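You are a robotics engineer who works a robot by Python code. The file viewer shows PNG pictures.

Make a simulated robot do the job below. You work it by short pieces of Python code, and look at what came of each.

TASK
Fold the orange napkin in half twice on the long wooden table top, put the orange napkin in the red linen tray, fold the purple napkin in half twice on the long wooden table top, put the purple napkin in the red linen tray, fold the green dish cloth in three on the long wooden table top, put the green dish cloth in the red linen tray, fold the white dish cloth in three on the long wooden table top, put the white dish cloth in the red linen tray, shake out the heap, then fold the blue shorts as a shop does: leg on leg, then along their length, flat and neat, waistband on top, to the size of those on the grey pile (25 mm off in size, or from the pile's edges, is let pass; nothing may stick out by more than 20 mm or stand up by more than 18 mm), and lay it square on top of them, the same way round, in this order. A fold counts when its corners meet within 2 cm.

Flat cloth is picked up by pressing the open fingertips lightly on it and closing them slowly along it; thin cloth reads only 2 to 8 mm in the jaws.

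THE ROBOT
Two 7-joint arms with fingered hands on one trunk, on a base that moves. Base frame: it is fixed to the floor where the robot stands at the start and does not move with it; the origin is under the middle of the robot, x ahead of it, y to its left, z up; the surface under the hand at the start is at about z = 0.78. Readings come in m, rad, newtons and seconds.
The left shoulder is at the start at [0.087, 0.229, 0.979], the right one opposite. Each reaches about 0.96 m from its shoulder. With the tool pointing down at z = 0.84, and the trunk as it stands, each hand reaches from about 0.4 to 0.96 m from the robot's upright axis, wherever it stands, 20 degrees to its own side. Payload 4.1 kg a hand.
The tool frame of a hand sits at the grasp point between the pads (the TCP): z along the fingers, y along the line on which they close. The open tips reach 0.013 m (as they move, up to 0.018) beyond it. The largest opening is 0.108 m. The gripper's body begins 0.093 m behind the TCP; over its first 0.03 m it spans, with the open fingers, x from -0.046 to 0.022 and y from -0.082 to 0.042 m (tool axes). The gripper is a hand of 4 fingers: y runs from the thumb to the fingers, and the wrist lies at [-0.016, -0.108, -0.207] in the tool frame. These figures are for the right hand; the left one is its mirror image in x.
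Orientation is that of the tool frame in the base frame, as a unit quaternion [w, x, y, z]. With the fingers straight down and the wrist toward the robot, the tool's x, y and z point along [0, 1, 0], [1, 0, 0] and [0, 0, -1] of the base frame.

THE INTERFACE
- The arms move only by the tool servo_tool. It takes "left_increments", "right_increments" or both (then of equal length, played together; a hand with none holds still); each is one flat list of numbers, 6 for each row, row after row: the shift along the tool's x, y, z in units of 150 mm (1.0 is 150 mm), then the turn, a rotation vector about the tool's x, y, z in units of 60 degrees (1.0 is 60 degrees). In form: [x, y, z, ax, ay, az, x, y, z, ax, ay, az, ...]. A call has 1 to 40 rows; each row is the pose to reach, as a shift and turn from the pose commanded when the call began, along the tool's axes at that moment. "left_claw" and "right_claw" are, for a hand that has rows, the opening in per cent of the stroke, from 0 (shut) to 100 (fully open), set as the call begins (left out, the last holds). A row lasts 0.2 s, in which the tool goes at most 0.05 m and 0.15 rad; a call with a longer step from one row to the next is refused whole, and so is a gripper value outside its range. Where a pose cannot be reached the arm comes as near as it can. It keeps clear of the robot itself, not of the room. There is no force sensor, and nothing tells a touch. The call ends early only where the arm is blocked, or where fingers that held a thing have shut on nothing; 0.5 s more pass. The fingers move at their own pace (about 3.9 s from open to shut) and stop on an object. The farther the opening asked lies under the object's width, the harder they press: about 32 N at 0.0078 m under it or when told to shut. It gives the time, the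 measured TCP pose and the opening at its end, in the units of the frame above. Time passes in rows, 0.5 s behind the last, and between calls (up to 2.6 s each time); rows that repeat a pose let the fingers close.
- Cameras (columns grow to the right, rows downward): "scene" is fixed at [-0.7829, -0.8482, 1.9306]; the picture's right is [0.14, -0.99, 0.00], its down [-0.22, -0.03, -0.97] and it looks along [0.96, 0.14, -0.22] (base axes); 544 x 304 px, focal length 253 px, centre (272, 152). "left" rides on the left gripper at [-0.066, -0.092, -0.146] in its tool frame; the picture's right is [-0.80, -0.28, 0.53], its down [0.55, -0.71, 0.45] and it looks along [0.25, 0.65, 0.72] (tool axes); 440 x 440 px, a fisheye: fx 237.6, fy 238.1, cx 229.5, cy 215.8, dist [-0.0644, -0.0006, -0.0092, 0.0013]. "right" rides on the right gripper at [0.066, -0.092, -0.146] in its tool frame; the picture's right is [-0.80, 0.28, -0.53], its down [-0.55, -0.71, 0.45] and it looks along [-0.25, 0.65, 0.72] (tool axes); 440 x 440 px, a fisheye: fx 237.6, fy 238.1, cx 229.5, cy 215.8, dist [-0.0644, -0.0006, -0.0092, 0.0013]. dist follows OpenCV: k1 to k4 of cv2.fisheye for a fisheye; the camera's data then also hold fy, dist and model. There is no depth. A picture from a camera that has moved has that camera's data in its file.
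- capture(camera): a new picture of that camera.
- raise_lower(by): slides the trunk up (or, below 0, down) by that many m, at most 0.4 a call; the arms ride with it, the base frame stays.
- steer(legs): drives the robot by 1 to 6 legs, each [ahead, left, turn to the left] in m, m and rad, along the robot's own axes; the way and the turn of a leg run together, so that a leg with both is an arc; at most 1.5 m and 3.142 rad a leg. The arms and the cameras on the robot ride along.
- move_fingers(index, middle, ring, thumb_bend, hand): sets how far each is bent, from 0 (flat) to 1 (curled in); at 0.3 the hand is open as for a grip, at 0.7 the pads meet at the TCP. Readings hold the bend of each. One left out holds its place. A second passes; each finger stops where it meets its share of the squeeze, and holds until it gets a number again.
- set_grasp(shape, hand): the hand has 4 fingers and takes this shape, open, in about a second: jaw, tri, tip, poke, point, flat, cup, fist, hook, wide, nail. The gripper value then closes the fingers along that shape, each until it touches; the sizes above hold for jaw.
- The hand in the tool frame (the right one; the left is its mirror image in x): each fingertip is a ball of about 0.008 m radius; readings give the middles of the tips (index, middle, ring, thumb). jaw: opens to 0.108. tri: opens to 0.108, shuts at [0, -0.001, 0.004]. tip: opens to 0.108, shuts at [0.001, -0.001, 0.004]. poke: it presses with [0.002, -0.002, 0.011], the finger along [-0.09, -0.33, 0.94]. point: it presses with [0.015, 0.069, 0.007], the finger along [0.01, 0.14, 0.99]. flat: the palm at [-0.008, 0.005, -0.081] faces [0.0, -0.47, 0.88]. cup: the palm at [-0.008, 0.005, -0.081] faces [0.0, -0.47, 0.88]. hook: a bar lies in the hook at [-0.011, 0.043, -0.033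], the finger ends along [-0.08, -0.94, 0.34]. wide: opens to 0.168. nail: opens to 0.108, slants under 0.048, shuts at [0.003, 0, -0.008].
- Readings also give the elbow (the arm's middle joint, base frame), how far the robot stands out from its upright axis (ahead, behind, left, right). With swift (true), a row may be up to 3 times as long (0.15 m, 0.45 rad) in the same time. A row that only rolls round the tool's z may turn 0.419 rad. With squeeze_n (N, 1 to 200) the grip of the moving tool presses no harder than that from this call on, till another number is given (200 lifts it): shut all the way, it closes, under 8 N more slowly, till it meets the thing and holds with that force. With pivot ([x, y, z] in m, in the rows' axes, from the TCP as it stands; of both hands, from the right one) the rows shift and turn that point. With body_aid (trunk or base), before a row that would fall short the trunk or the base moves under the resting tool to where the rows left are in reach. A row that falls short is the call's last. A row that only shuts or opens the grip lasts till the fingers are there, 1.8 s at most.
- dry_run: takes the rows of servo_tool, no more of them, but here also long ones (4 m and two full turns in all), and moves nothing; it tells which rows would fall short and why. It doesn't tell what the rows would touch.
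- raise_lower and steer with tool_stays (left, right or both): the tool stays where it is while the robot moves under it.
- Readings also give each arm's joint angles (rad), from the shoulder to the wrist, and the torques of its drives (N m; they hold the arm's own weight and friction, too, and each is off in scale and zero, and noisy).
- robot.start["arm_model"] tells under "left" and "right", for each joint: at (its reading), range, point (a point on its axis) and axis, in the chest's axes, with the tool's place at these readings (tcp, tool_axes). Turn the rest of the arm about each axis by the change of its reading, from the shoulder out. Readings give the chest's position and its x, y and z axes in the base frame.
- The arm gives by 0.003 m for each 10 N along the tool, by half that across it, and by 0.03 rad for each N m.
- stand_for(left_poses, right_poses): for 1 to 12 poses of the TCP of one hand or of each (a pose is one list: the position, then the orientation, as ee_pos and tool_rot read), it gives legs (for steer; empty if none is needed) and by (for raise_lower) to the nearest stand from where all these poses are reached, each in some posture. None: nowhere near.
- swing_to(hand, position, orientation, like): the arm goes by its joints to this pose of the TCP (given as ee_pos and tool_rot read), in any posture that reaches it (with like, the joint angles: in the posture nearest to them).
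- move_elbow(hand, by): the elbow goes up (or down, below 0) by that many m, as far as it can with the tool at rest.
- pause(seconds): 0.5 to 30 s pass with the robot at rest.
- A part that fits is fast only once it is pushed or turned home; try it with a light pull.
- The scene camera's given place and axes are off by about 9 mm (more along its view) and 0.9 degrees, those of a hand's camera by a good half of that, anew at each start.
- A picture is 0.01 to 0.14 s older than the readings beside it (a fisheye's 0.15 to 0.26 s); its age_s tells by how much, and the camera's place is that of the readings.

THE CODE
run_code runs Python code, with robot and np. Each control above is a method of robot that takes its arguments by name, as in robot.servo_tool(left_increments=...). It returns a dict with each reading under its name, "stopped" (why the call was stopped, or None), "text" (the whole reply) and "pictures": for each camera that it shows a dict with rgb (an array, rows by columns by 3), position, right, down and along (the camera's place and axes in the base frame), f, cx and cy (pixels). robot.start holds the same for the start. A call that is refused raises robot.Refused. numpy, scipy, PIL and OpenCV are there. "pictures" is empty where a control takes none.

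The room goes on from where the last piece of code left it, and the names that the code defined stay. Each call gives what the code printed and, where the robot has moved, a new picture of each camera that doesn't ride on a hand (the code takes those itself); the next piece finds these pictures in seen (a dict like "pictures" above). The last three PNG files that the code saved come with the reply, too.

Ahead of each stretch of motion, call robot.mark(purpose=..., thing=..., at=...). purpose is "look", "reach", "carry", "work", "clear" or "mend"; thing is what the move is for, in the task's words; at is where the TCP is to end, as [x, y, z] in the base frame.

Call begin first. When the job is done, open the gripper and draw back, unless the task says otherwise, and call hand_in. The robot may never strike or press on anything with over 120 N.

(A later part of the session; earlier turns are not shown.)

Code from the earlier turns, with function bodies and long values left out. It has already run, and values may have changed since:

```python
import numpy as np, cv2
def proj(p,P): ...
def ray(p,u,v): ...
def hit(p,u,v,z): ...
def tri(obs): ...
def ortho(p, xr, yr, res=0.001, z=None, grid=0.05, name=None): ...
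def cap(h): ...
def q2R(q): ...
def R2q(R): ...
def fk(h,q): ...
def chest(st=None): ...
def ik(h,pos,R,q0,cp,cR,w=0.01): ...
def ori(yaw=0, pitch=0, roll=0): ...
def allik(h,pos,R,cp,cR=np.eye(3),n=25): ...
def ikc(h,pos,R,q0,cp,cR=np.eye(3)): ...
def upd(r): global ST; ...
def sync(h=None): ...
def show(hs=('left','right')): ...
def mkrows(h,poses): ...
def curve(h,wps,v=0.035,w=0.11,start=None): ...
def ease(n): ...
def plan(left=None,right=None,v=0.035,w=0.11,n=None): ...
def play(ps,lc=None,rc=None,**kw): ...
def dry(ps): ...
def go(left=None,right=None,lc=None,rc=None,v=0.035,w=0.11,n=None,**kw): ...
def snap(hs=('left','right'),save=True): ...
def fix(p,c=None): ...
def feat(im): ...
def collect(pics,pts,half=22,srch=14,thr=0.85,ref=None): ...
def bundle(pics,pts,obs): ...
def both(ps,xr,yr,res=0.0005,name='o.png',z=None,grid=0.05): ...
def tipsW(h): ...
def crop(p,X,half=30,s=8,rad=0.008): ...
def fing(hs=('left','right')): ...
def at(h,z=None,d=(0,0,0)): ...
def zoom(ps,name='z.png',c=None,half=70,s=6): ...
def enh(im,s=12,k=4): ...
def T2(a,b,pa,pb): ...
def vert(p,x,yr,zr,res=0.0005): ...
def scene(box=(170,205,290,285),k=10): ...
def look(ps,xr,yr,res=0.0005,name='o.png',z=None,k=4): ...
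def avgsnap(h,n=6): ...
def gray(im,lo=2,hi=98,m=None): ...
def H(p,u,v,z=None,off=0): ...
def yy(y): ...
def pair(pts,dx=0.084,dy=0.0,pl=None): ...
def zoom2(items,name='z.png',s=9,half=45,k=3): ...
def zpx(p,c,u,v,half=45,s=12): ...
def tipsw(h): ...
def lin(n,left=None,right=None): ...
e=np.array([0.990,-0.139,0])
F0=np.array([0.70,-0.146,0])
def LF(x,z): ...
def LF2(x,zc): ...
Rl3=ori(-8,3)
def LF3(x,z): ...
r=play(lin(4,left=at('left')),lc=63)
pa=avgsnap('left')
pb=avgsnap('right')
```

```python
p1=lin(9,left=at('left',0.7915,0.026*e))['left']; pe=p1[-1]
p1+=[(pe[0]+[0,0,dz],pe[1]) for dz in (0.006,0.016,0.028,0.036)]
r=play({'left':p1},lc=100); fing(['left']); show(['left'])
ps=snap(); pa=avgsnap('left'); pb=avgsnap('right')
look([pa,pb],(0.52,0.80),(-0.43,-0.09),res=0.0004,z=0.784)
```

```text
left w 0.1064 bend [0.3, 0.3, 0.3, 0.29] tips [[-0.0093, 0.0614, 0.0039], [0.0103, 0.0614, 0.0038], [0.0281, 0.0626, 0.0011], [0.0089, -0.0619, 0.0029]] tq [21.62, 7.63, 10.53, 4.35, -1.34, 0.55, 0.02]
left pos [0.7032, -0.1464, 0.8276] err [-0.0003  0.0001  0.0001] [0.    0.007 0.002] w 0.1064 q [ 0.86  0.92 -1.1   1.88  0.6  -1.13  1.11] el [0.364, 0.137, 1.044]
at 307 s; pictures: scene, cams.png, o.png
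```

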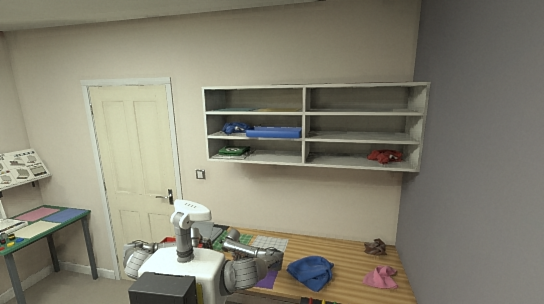

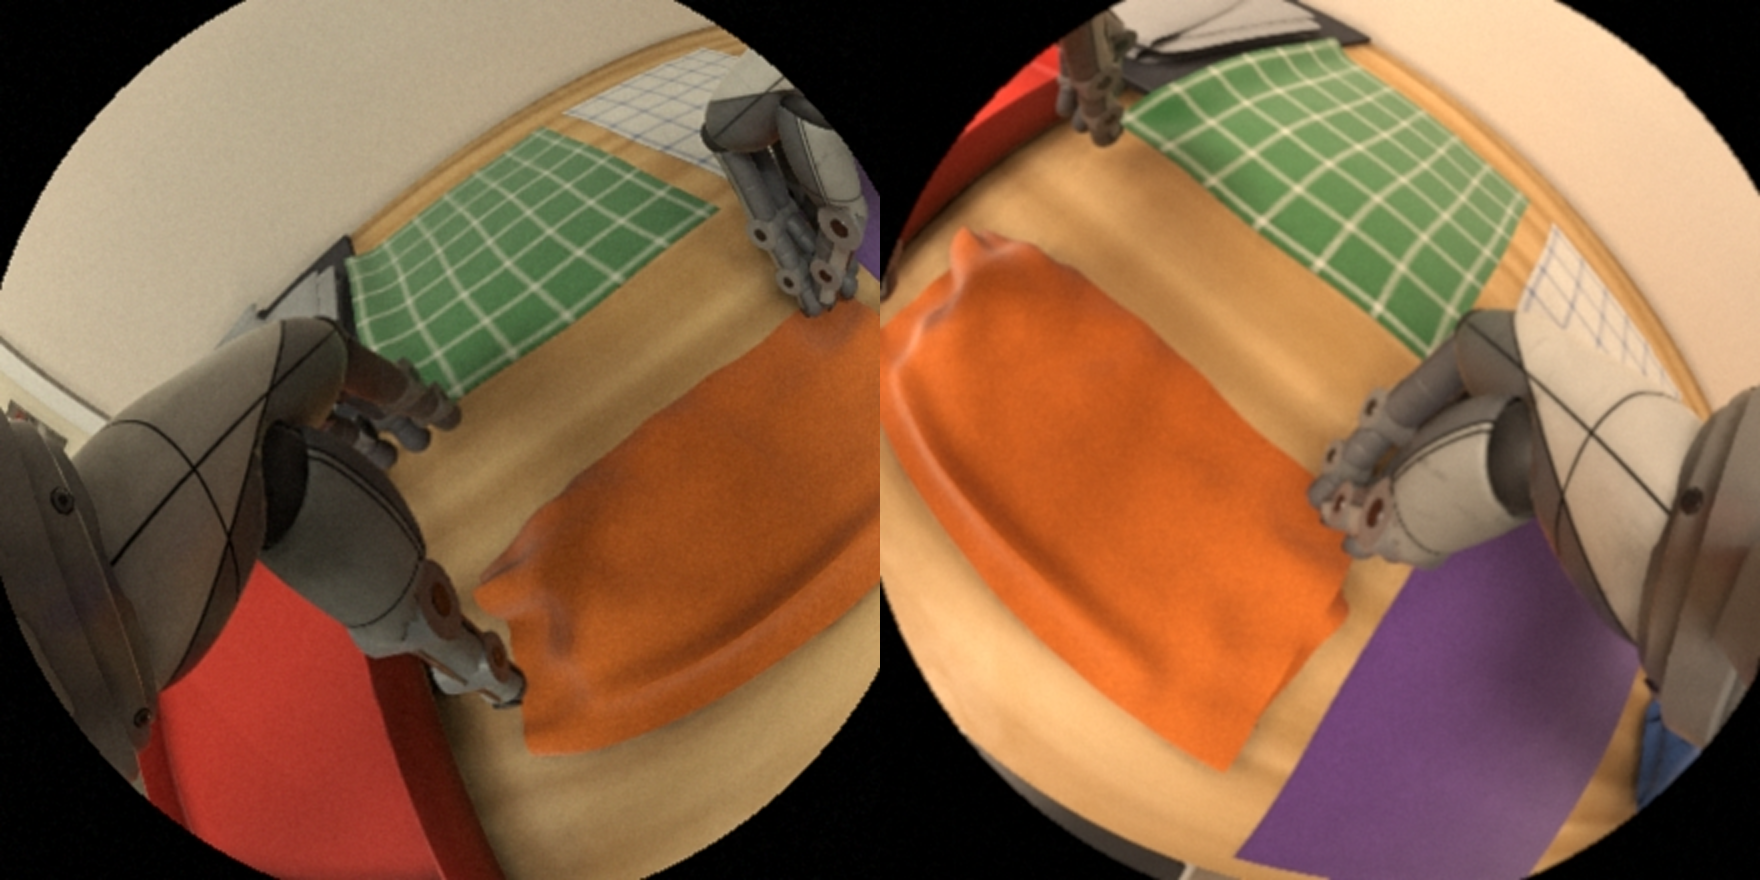

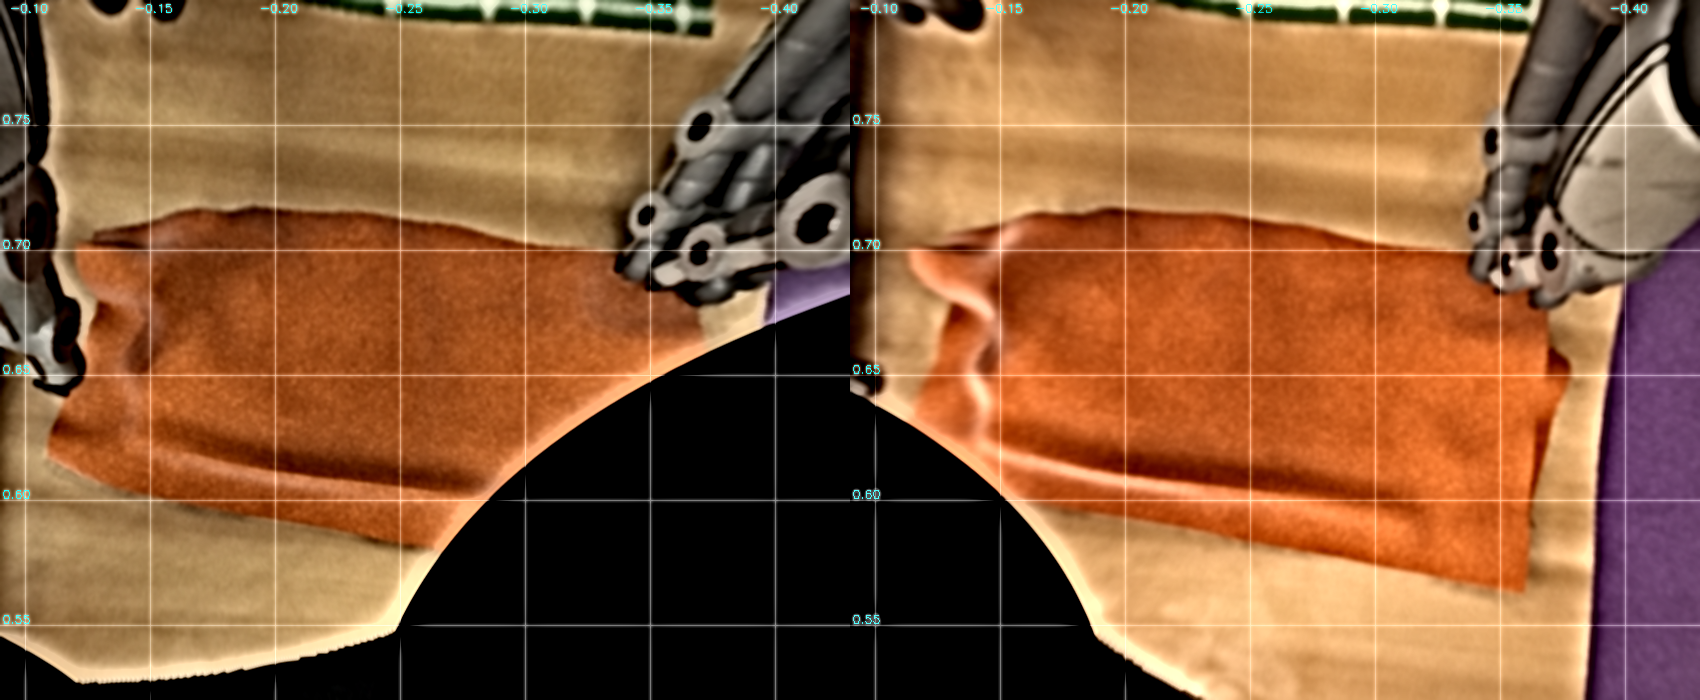

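```python
zoom2([(pa,(0.69,-0.14,0.79)),(pb,(0.69,-0.14,0.79))],half=36,s=11,k=4)
T2(ps[0],ps[1],(476,597),(958,233))
T2(ps[0],ps[1],(482,574),(976,232))
```

```text
[ 0.692 -0.126  0.796] 0.0008
[ 0.7   -0.133  0.793] 0.0018
at 307 s; pictures: z.png
```

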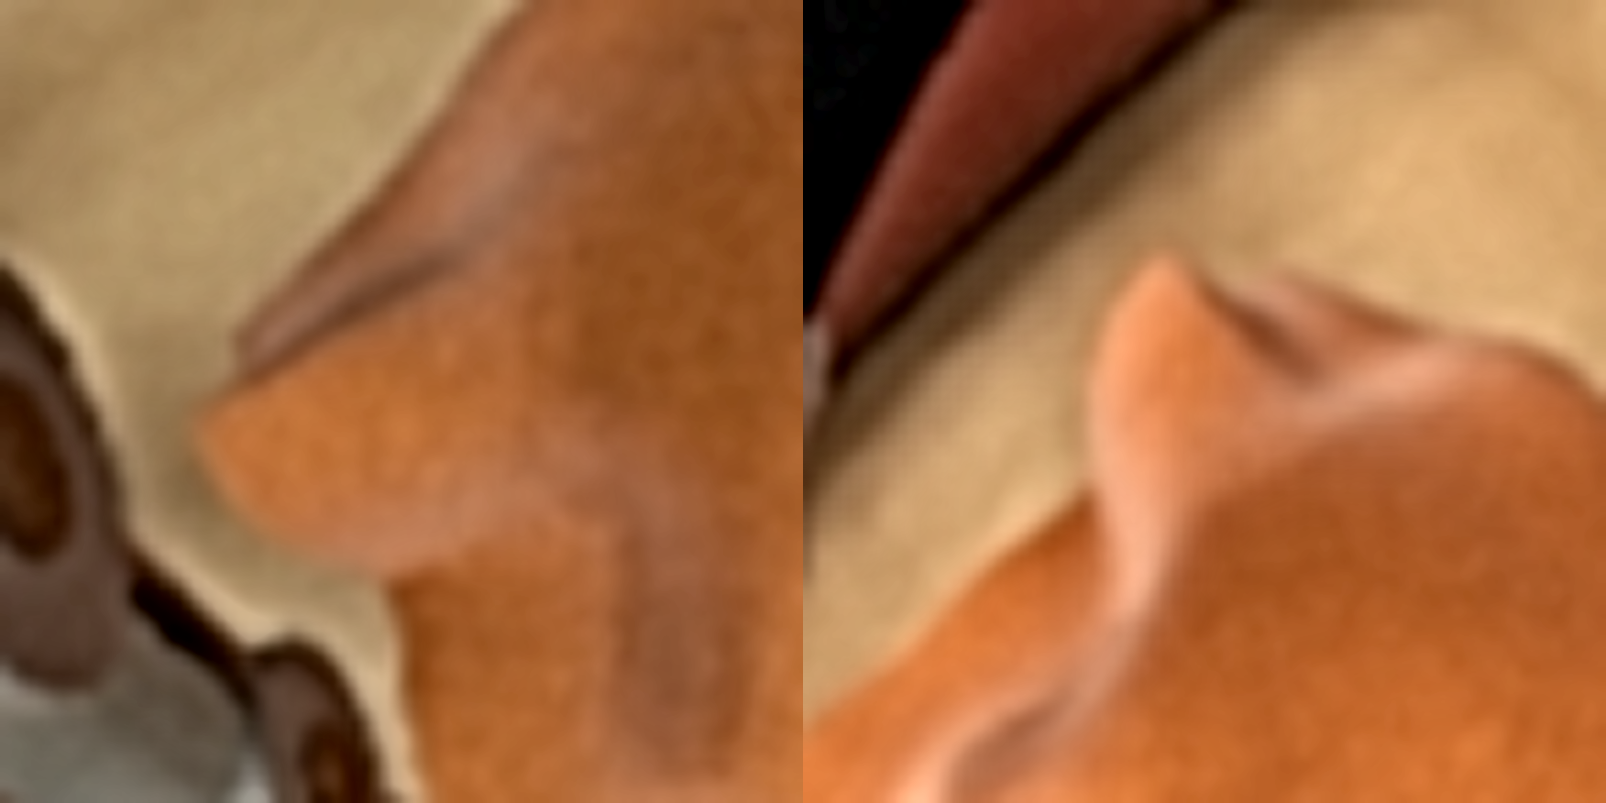

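```python
robot.mark(purpose='mend',thing='orange napkin',at=[0.666,-0.141,0.791])
Rl=ori(-10,0.3); e=np.array([0.985,-0.174,0])
Fp=np.array([0.7025,-0.1465,0]); c=Fp-0.036*e
r=go(left=[(c+[0.004,0,0.812],Rl),(c+[0.002,0,0.802],Rl)],lc=52,n=9); fing(['left']); print(np.round(tipsw('left'),4))
r=go(left=[(c+[0,0,0.7905],Rl)],n=2); print(np.round(tipsw('left'),4))
ps=snap()
```

```text
left w 0.0558 bend [0.49, 0.49, 0.49, 0.48] tips [[-0.0087, 0.0355, 0.0041], [0.0101, 0.0354, 0.0045], [0.0283, 0.0368, 0.0008], [0.0035, -0.0359, 0.0024]] tq [18.89, 9.66, 9.85, 4.94, -1.38, 0.43, 0.14]
[[ 0.702  -0.1542  0.7981]
 [ 0.7051 -0.1357  0.7976]
 [ 0.7096 -0.118   0.8012]
 [ 0.6338 -0.1298  0.7996]]
[[ 0.7008 -0.1549  0.7897]
 [ 0.7052 -0.1361  0.7894]
 [ 0.7084 -0.1187  0.7928]
 [ 0.6326 -0.1306  0.7909]]
at 311 s; pictures: scene, cams.png
```

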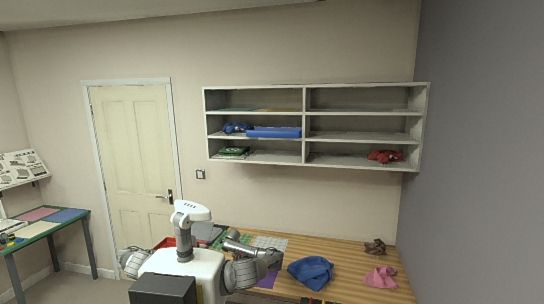

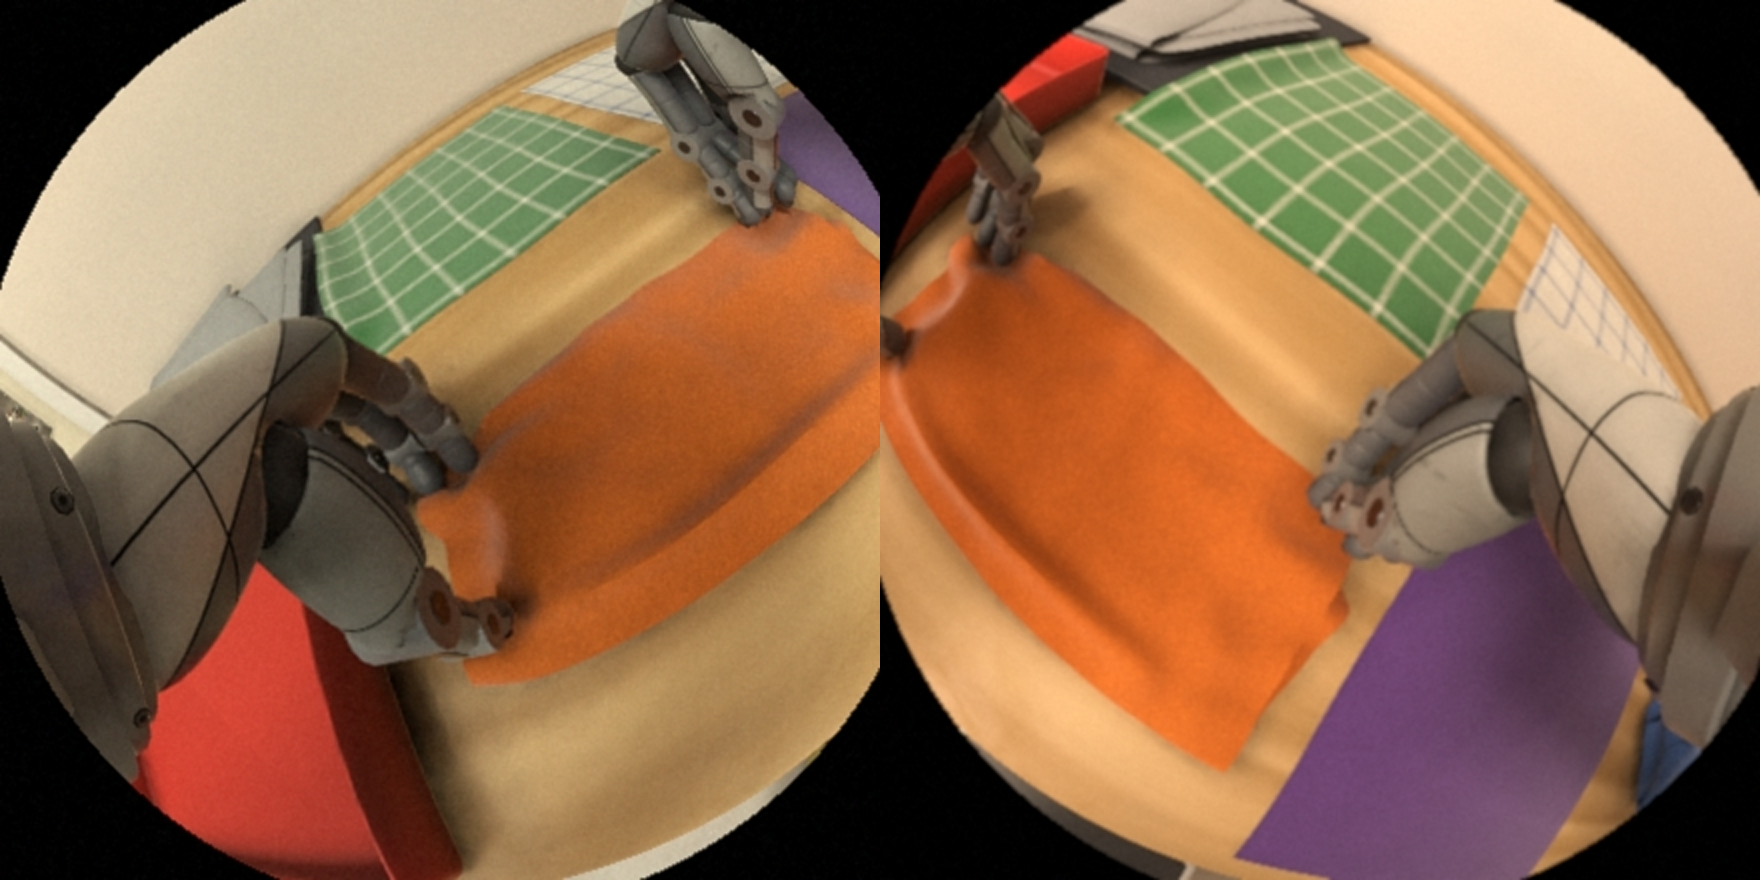

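```python
r=play(lin(9,left=at('left',0.790,0.013*e),right=at('right',0.792,(-0.021,0.002,0))),lc=100); fing(); show()
for h in ('left','right'): print(np.round(tipsw(h),4))
ps=snap(); pa=avgsnap('left'); pb=avgsnap('right')
look([pa,pb],(0.52,0.80),(-0.43,-0.09),res=0.0004,z=0.784)
```

```text
left w 0.1061 bend [0.32, 0.31, 0.3, 0.3] tips [[-0.0081, 0.0567, 0.0046], [0.0102, 0.0611, 0.0041], [0.0282, 0.0621, -0.0001], [0.0069, -0.0611, 0.0014]] tq [17.62, 8.04, 7.78, 3.58, -0.43, 0.03, 0.08]
right w 0.0 bend [0.68, 0.74, 0.72, 0.74] tips [[0.0094, 0.0079, 0.0047], [-0.0096, -0.0067, -0.0012], [-0.0285, 0.0006, -0.0002], [0.0025, 0.0036, -0.0004]] tq [20.88, 3.04, 6.82, 7.74, -0.17, -0.42, -0.23]
left pos [0.6801, -0.1428, 0.7921] err [ 0.0003 -0.0003  0.0021] [-0.004 -0.002  0.002] w 0.1061 q [ 0.78  0.93 -1.1   1.9   0.52 -1.07  1.1 ] el [0.343, 0.145, 1.023]
right pos [0.6656, -0.3514, 0.7958] err [0.0011 0.0016 0.0038] [ 0.006 -0.005 -0.005] w 0.0 q [ 1.01  0.44 -1.16  1.66  0.7  -1.5   1.34] el [0.44, -0.668, 1.004]
[[ 0.7346 -0.1606  0.7879]
 [ 0.7421 -0.1433  0.7884]
 [ 0.7461 -0.1257  0.7926]
 [ 0.6211 -0.1255  0.7902]]
[[ 0.6722 -0.342   0.7894]
 [ 0.6593 -0.361   0.7985]
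 [ 0.6661 -0.3799  0.7957]
 [ 0.6692 -0.3489  0.7954]]
at 318 s; pictures: scene, cams.png, o.png
```

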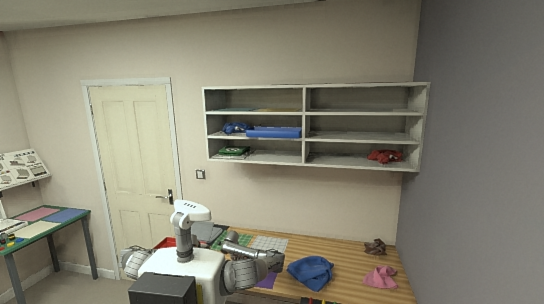

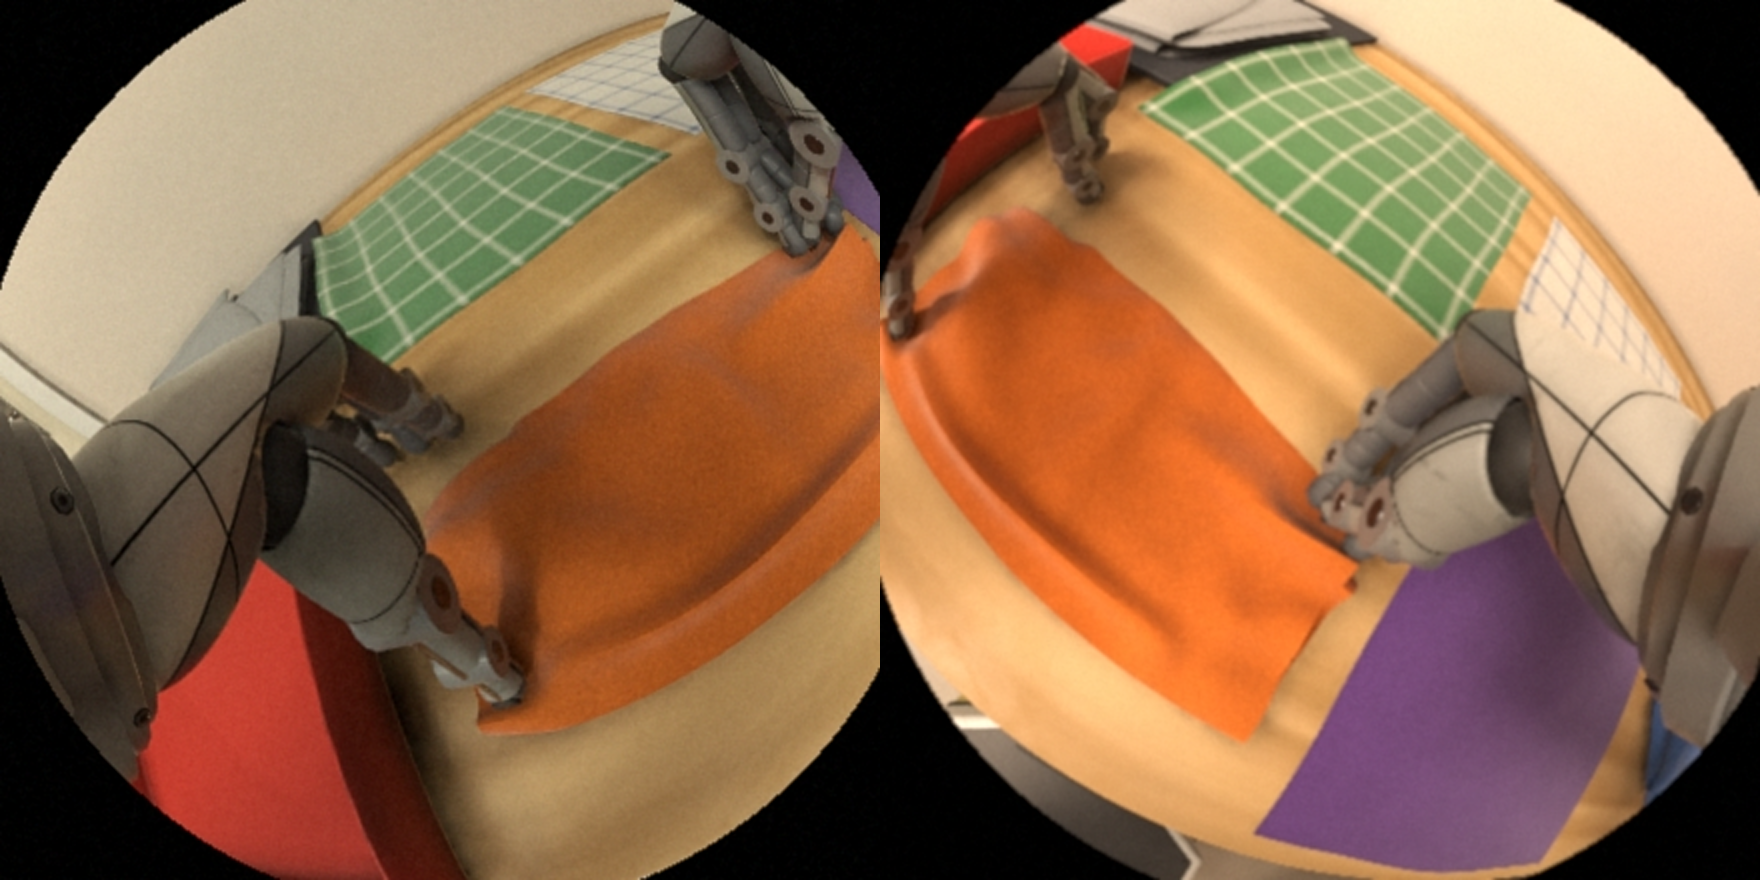

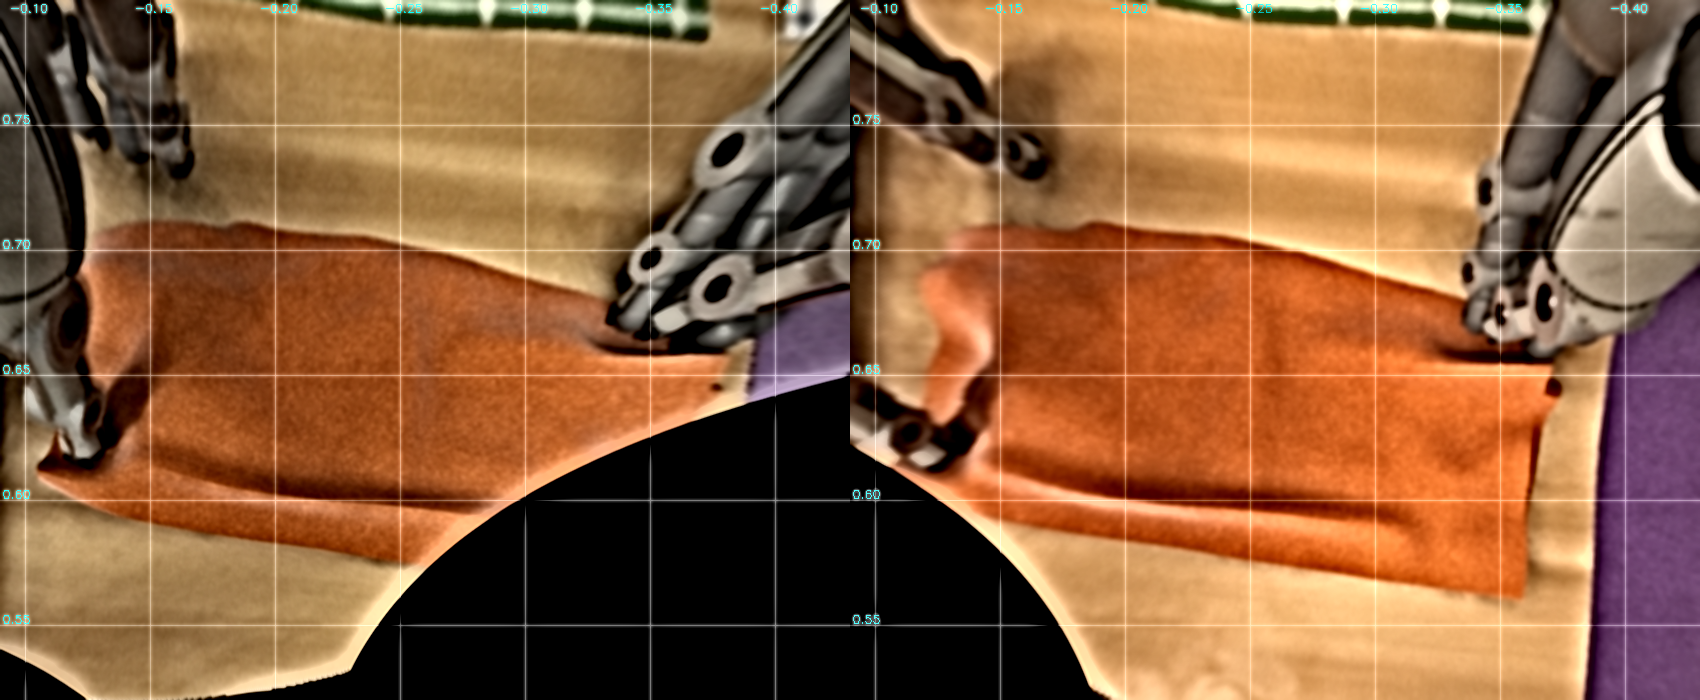

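```python
r=go(right=[(at('right',0.7912,(-0.001,0,0)),ori(0,-3.5))],n=3)
r=upd(robot.move_fingers(thumb_bend=0.3,hand='right')); fing(['right']); print(np.round(tipsw('right'),4))
ps=snap(); pa=avgsnap('left'); pb=avgsnap('right')
look([pa,pb],(0.52,0.80),(-0.43,-0.09),res=0.0004,z=0.784)
```

```text
right w 0.0299 bend [0.78, 0.75, 0.72, 0.16] tips [[0.0029, -0.0186, -0.0086], [-0.0104, -0.0106, -0.0031], [-0.0285, 0.0006, -0.0002], [-0.0069, -0.0611, 0.0016]] tq [24.77, 3.98, 10.29, 8.99, -2.16, -0.1, -0.15]
[[ 0.6458 -0.3491  0.8006]
 [ 0.6535 -0.3624  0.7946]
 [ 0.6644 -0.3805  0.791 ]
 [ 0.6028 -0.3587  0.7927]]
at 326 s; pictures: scene, cams.png, o.png
```

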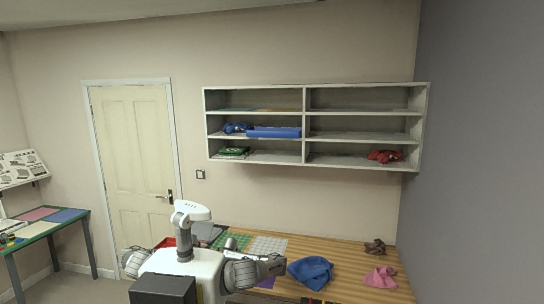

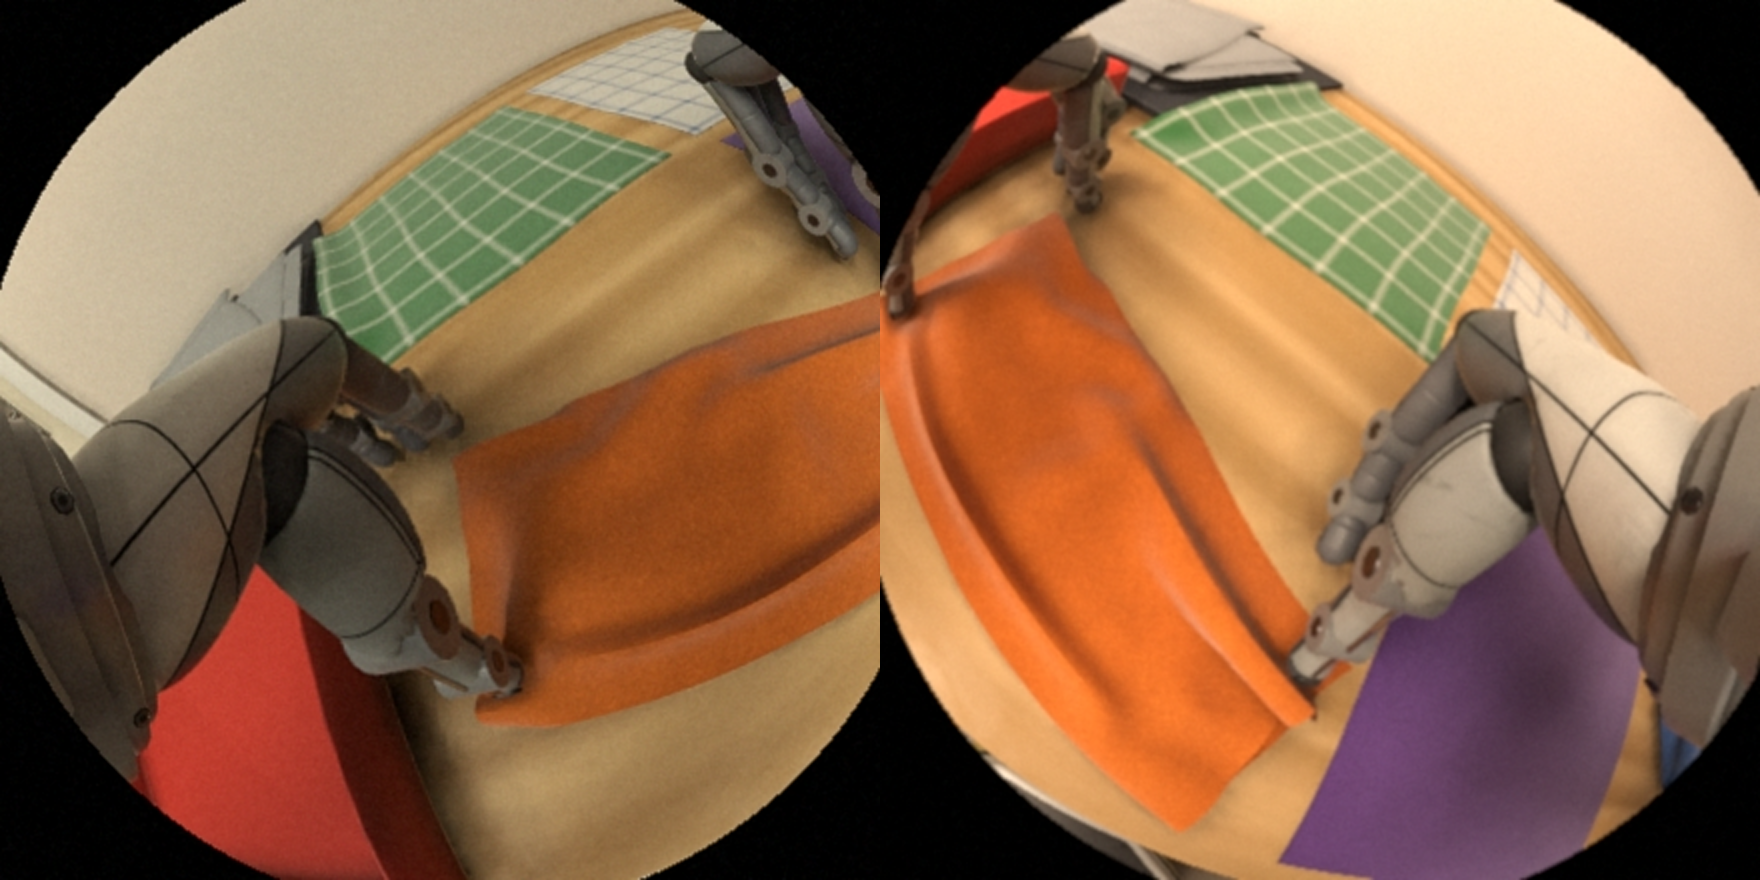

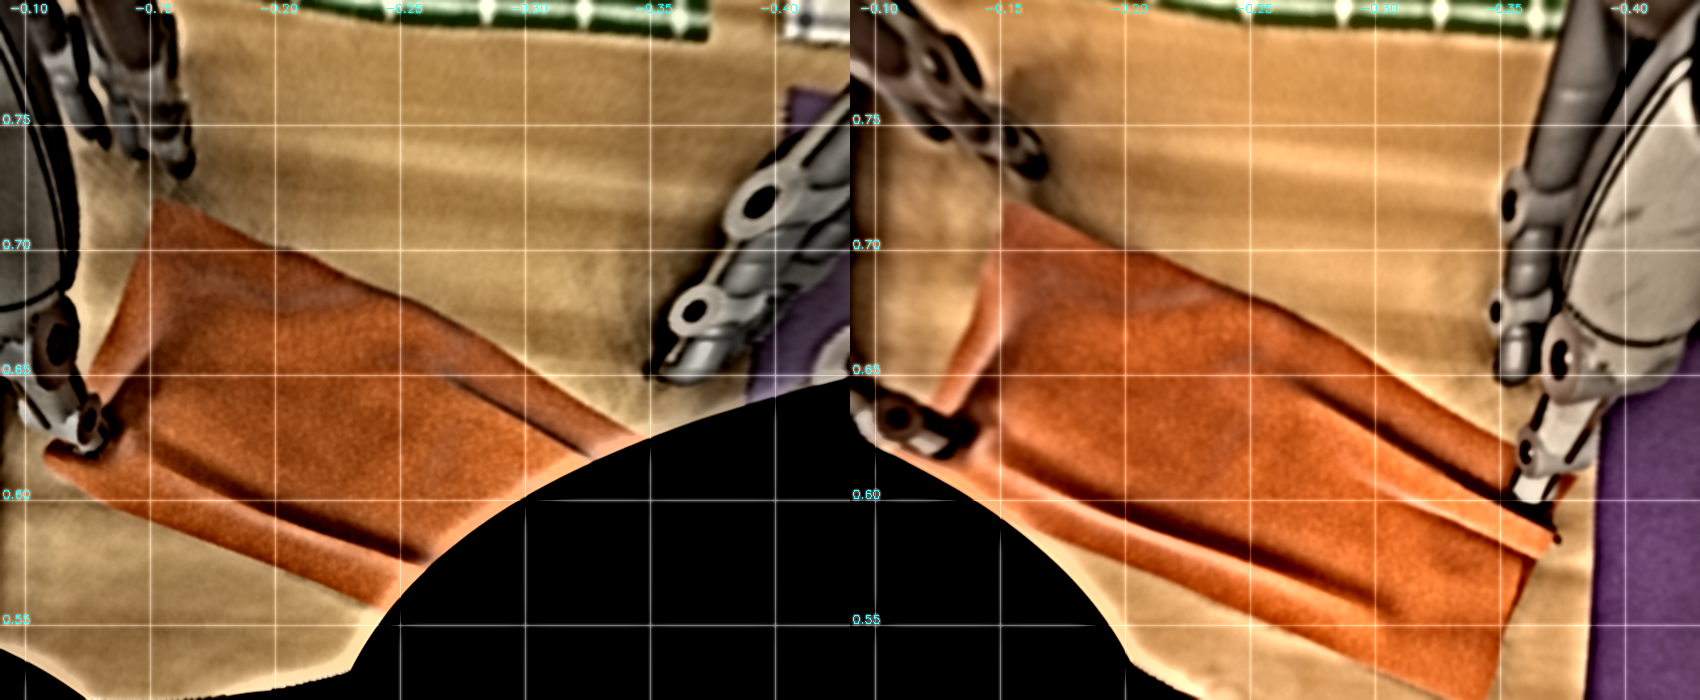

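```python
robot.mark(purpose='mend',thing='orange napkin',at=[0.65,-0.41,0.85])
pp=plan(left=[at('left',0.82),([0.70,-0.16,0.86],ori(-45,3)),([0.735,-0.19,0.875],ori(-92,5))],
        right=[at('right',0.822),([0.655,-0.385,0.855],ori(35,12)),([0.655,-0.41,0.85],ori(68,32))],w=0.12)
d=dry(pp)
if d['text'].startswith('every'):
    r=play(pp,lc=36,rc=36); show(); fing()
    ps=snap(); pa=avgsnap('left'); pb=avgsnap('right'); look([pa,pb],(0.48,0.76),(-0.43,-0.09),res=0.0004,z=0.784)
    zoom2([(pa,(0.70,-0.15,0.79)),(pb,(0.60,-0.37,0.785))],half=50,s=8)
```

```text
every row is in reach
left fingertips at the last pose, as now bent (base frame): [[0.725, -0.247, 0.875], [0.743, -0.252, 0.876], [0.761, -0.252, 0.88], [0.744, -0.133, 0.868]]
right fingertips at the last pose, as now bent (base frame): [[0.644, -0.427, 0.847], [0.661, -0.423, 0.847], [0.681, -0.419, 0.85], [0.642, -0.459, 0.816]]
left pos [0.7356, -0.1905, 0.875] err [ 0.0006 -0.0005  0.    ] [-0.005  0.007  0.009] w 0.0398 q [ 1.17  0.79 -1.02  1.26  1.99 -1.19 -1.07] el [0.438, 0.07, 1.113]
right pos [0.6551, -0.409, 0.8497] err [ 0.0001  0.001  -0.0003] [ 0.005 -0.001 -0.004] w 0.0398 q [ 1.03  0.99 -1.52  1.82  0.65  0.1   0.55] el [0.38, -0.844, 1.09]
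left w 0.0398 bend [0.56, 0.56, 0.55, 0.55] tips [[-0.009, 0.0267, 0.0032], [0.0095, 0.0271, 0.004], [0.0281, 0.0282, -0.0002], [0.0019, -0.0275, 0.0031]] tq [25.72, 8.95, 9.56, 2.73, 0.05, 0.52, 0.05]
right w 0.0398 bend [0.56, 0.56, 0.56, 0.55] tips [[0.0073, 0.0268, 0.0037], [-0.0105, 0.0272, 0.0041], [-0.0275, 0.0285, -0.0005], [-0.0021, -0.0274, 0.0025]] tq [23.48, 7.36, 11.38, 6.9, -1.06, 0.71, -0.06]
at 330 s; pictures: scene, cams.png, o.png, z.png
```

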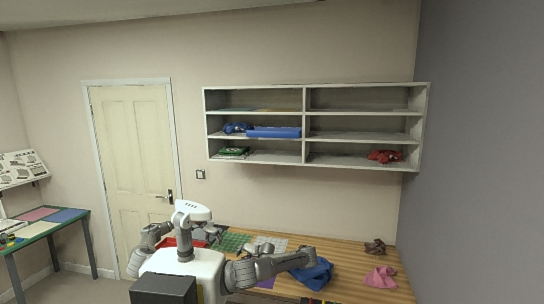

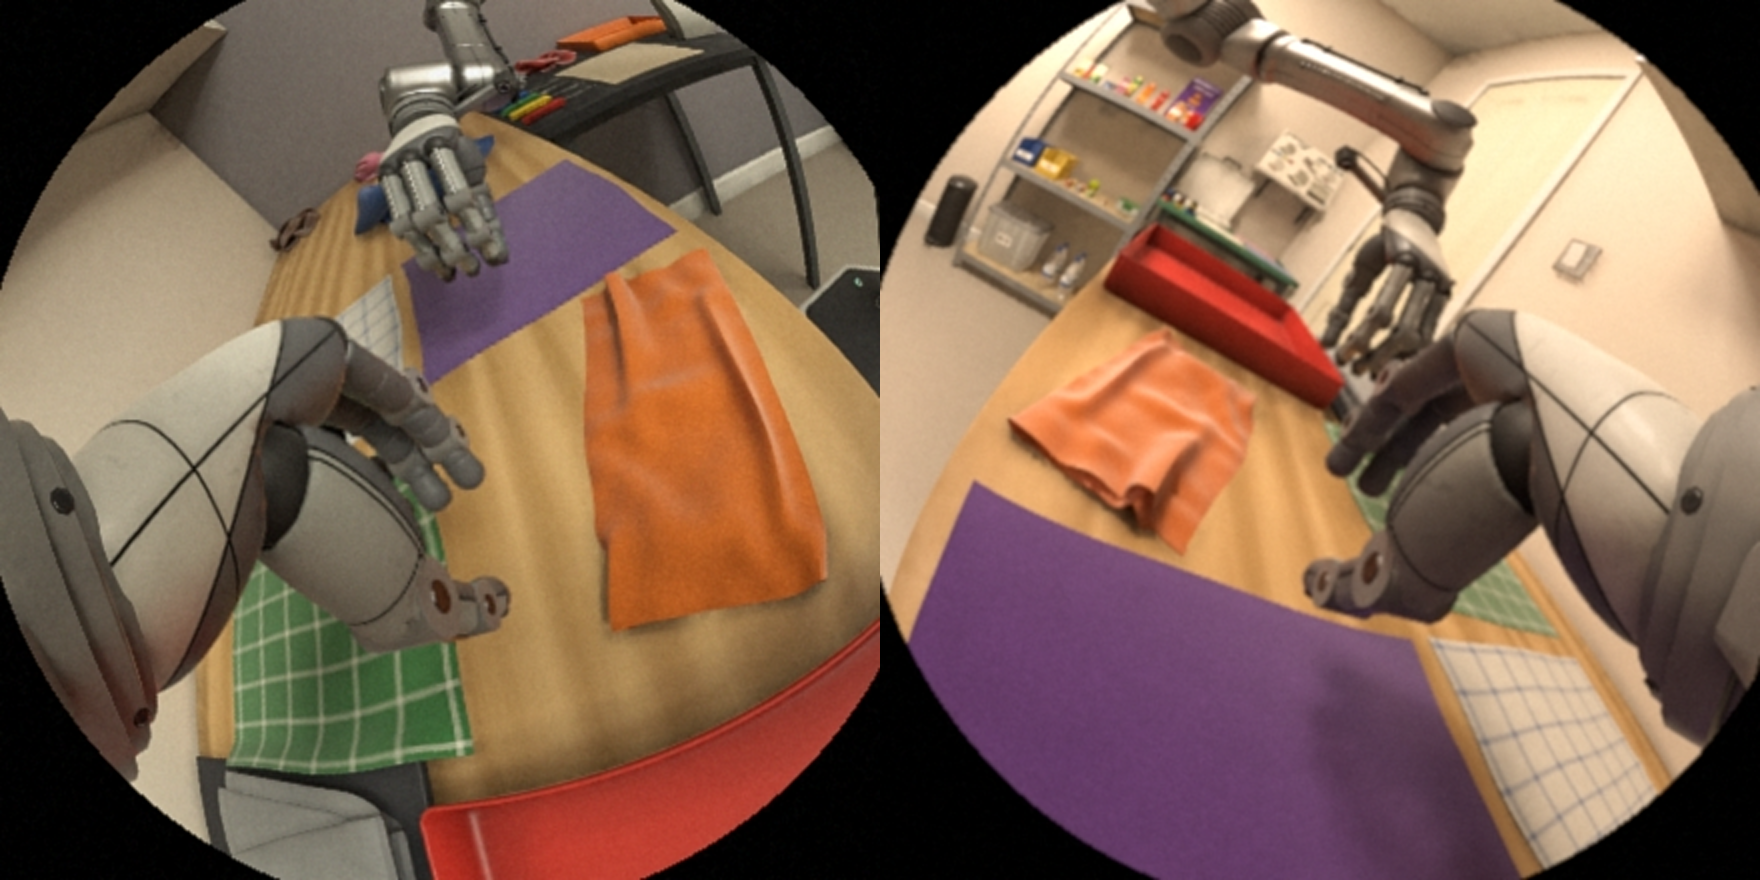

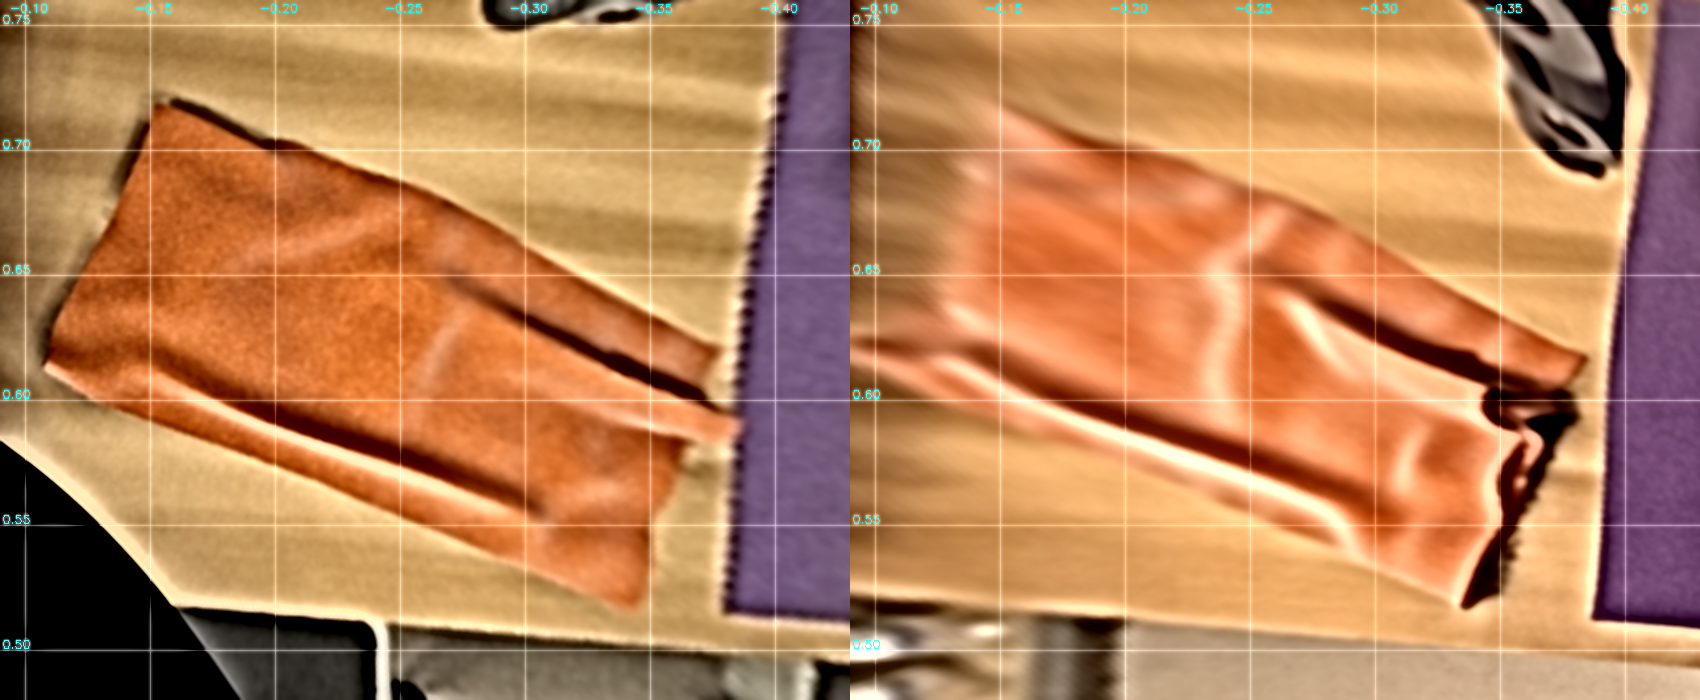

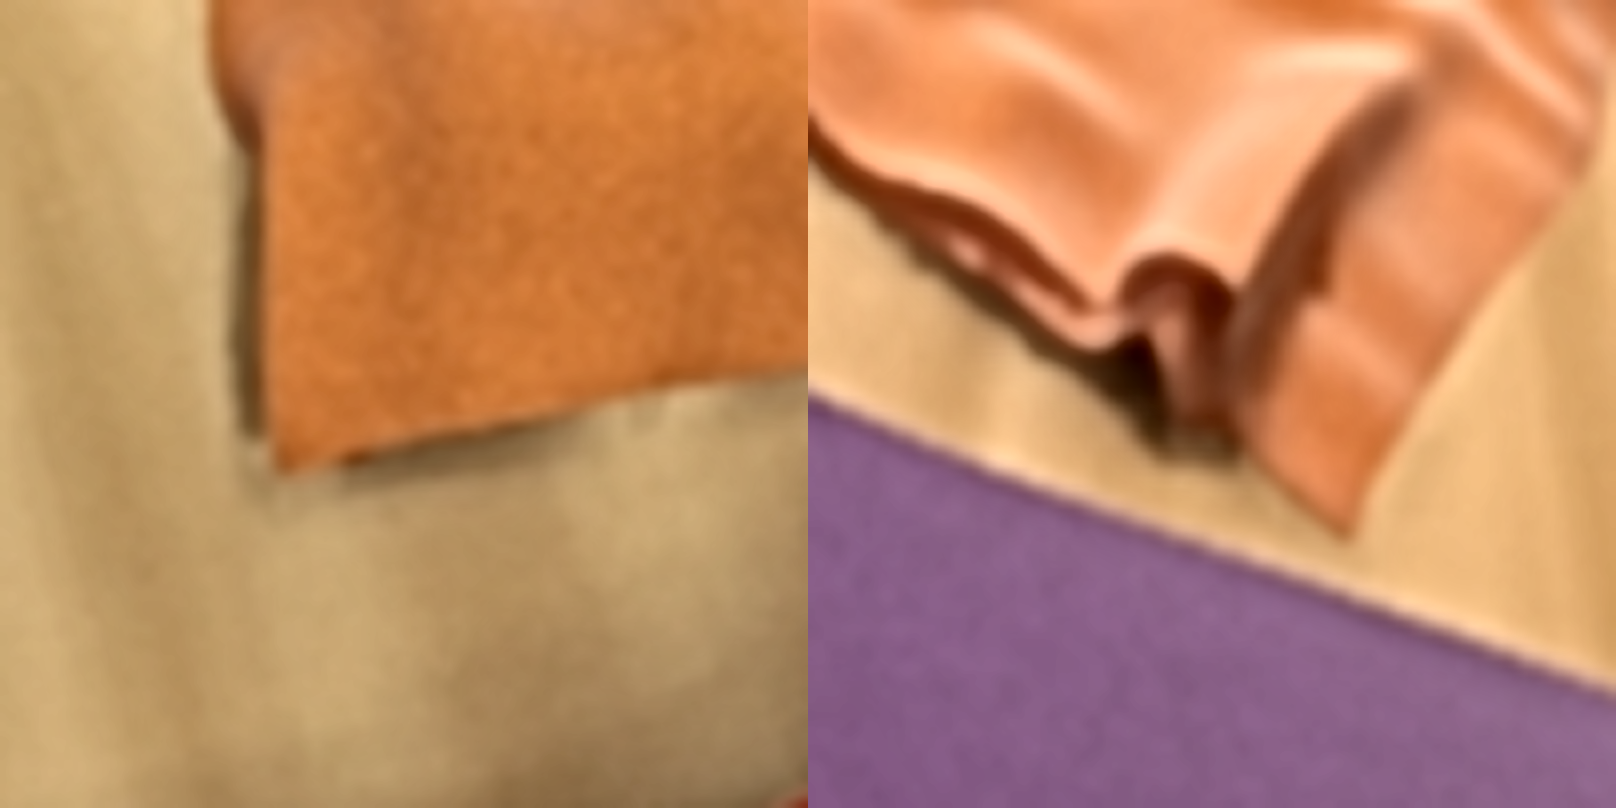

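```python
robot.mark(purpose='mend',thing='orange napkin',at=[0.628,-0.347,0.789])
A=T2(ps[0],ps[1],(583,297),(1184,553)); H(ps[1],1184,553,z=0.782,off=880)
Rr=ori(55,0.8)
pp=plan(right=[([0.632,-0.358,0.825],ori(57,6)),([0.628,-0.347,0.799],Rr)])
d=dry(pp)
r=play(pp,rc=33); show(['right']); print(np.round(tipsw('right'),4))
ps=snap(); look(ps,(0.52,0.72),(-0.43,-0.23),res=0.00025,z=0.783)
```

```text
[ 0.619 -0.381  0.782] 0.0007
[ 0.6199 -0.3805  0.782 ]
every row is in reach
right fingertips at the last pose, as now bent (base frame): [[0.637, -0.319, 0.796], [0.652, -0.33, 0.796], [0.667, -0.339, 0.8], [0.614, -0.37, 0.796]]
right pos [0.6282, -0.3461, 0.7986] err [ 0.0002  0.0009 -0.0004] [ 0.007  0.    -0.005] w 0.035 q [ 1.23  0.74 -1.61  1.88  0.74 -0.65  0.82] el [0.448, -0.751, 1.107]
[[ 0.6362 -0.3203  0.7953]
 [ 0.6515 -0.3311  0.7949]
 [ 0.6657 -0.341   0.7981]
 [ 0.6145 -0.3686  0.7946]]
at 333 s; pictures: scene, cams.png, o.png
```

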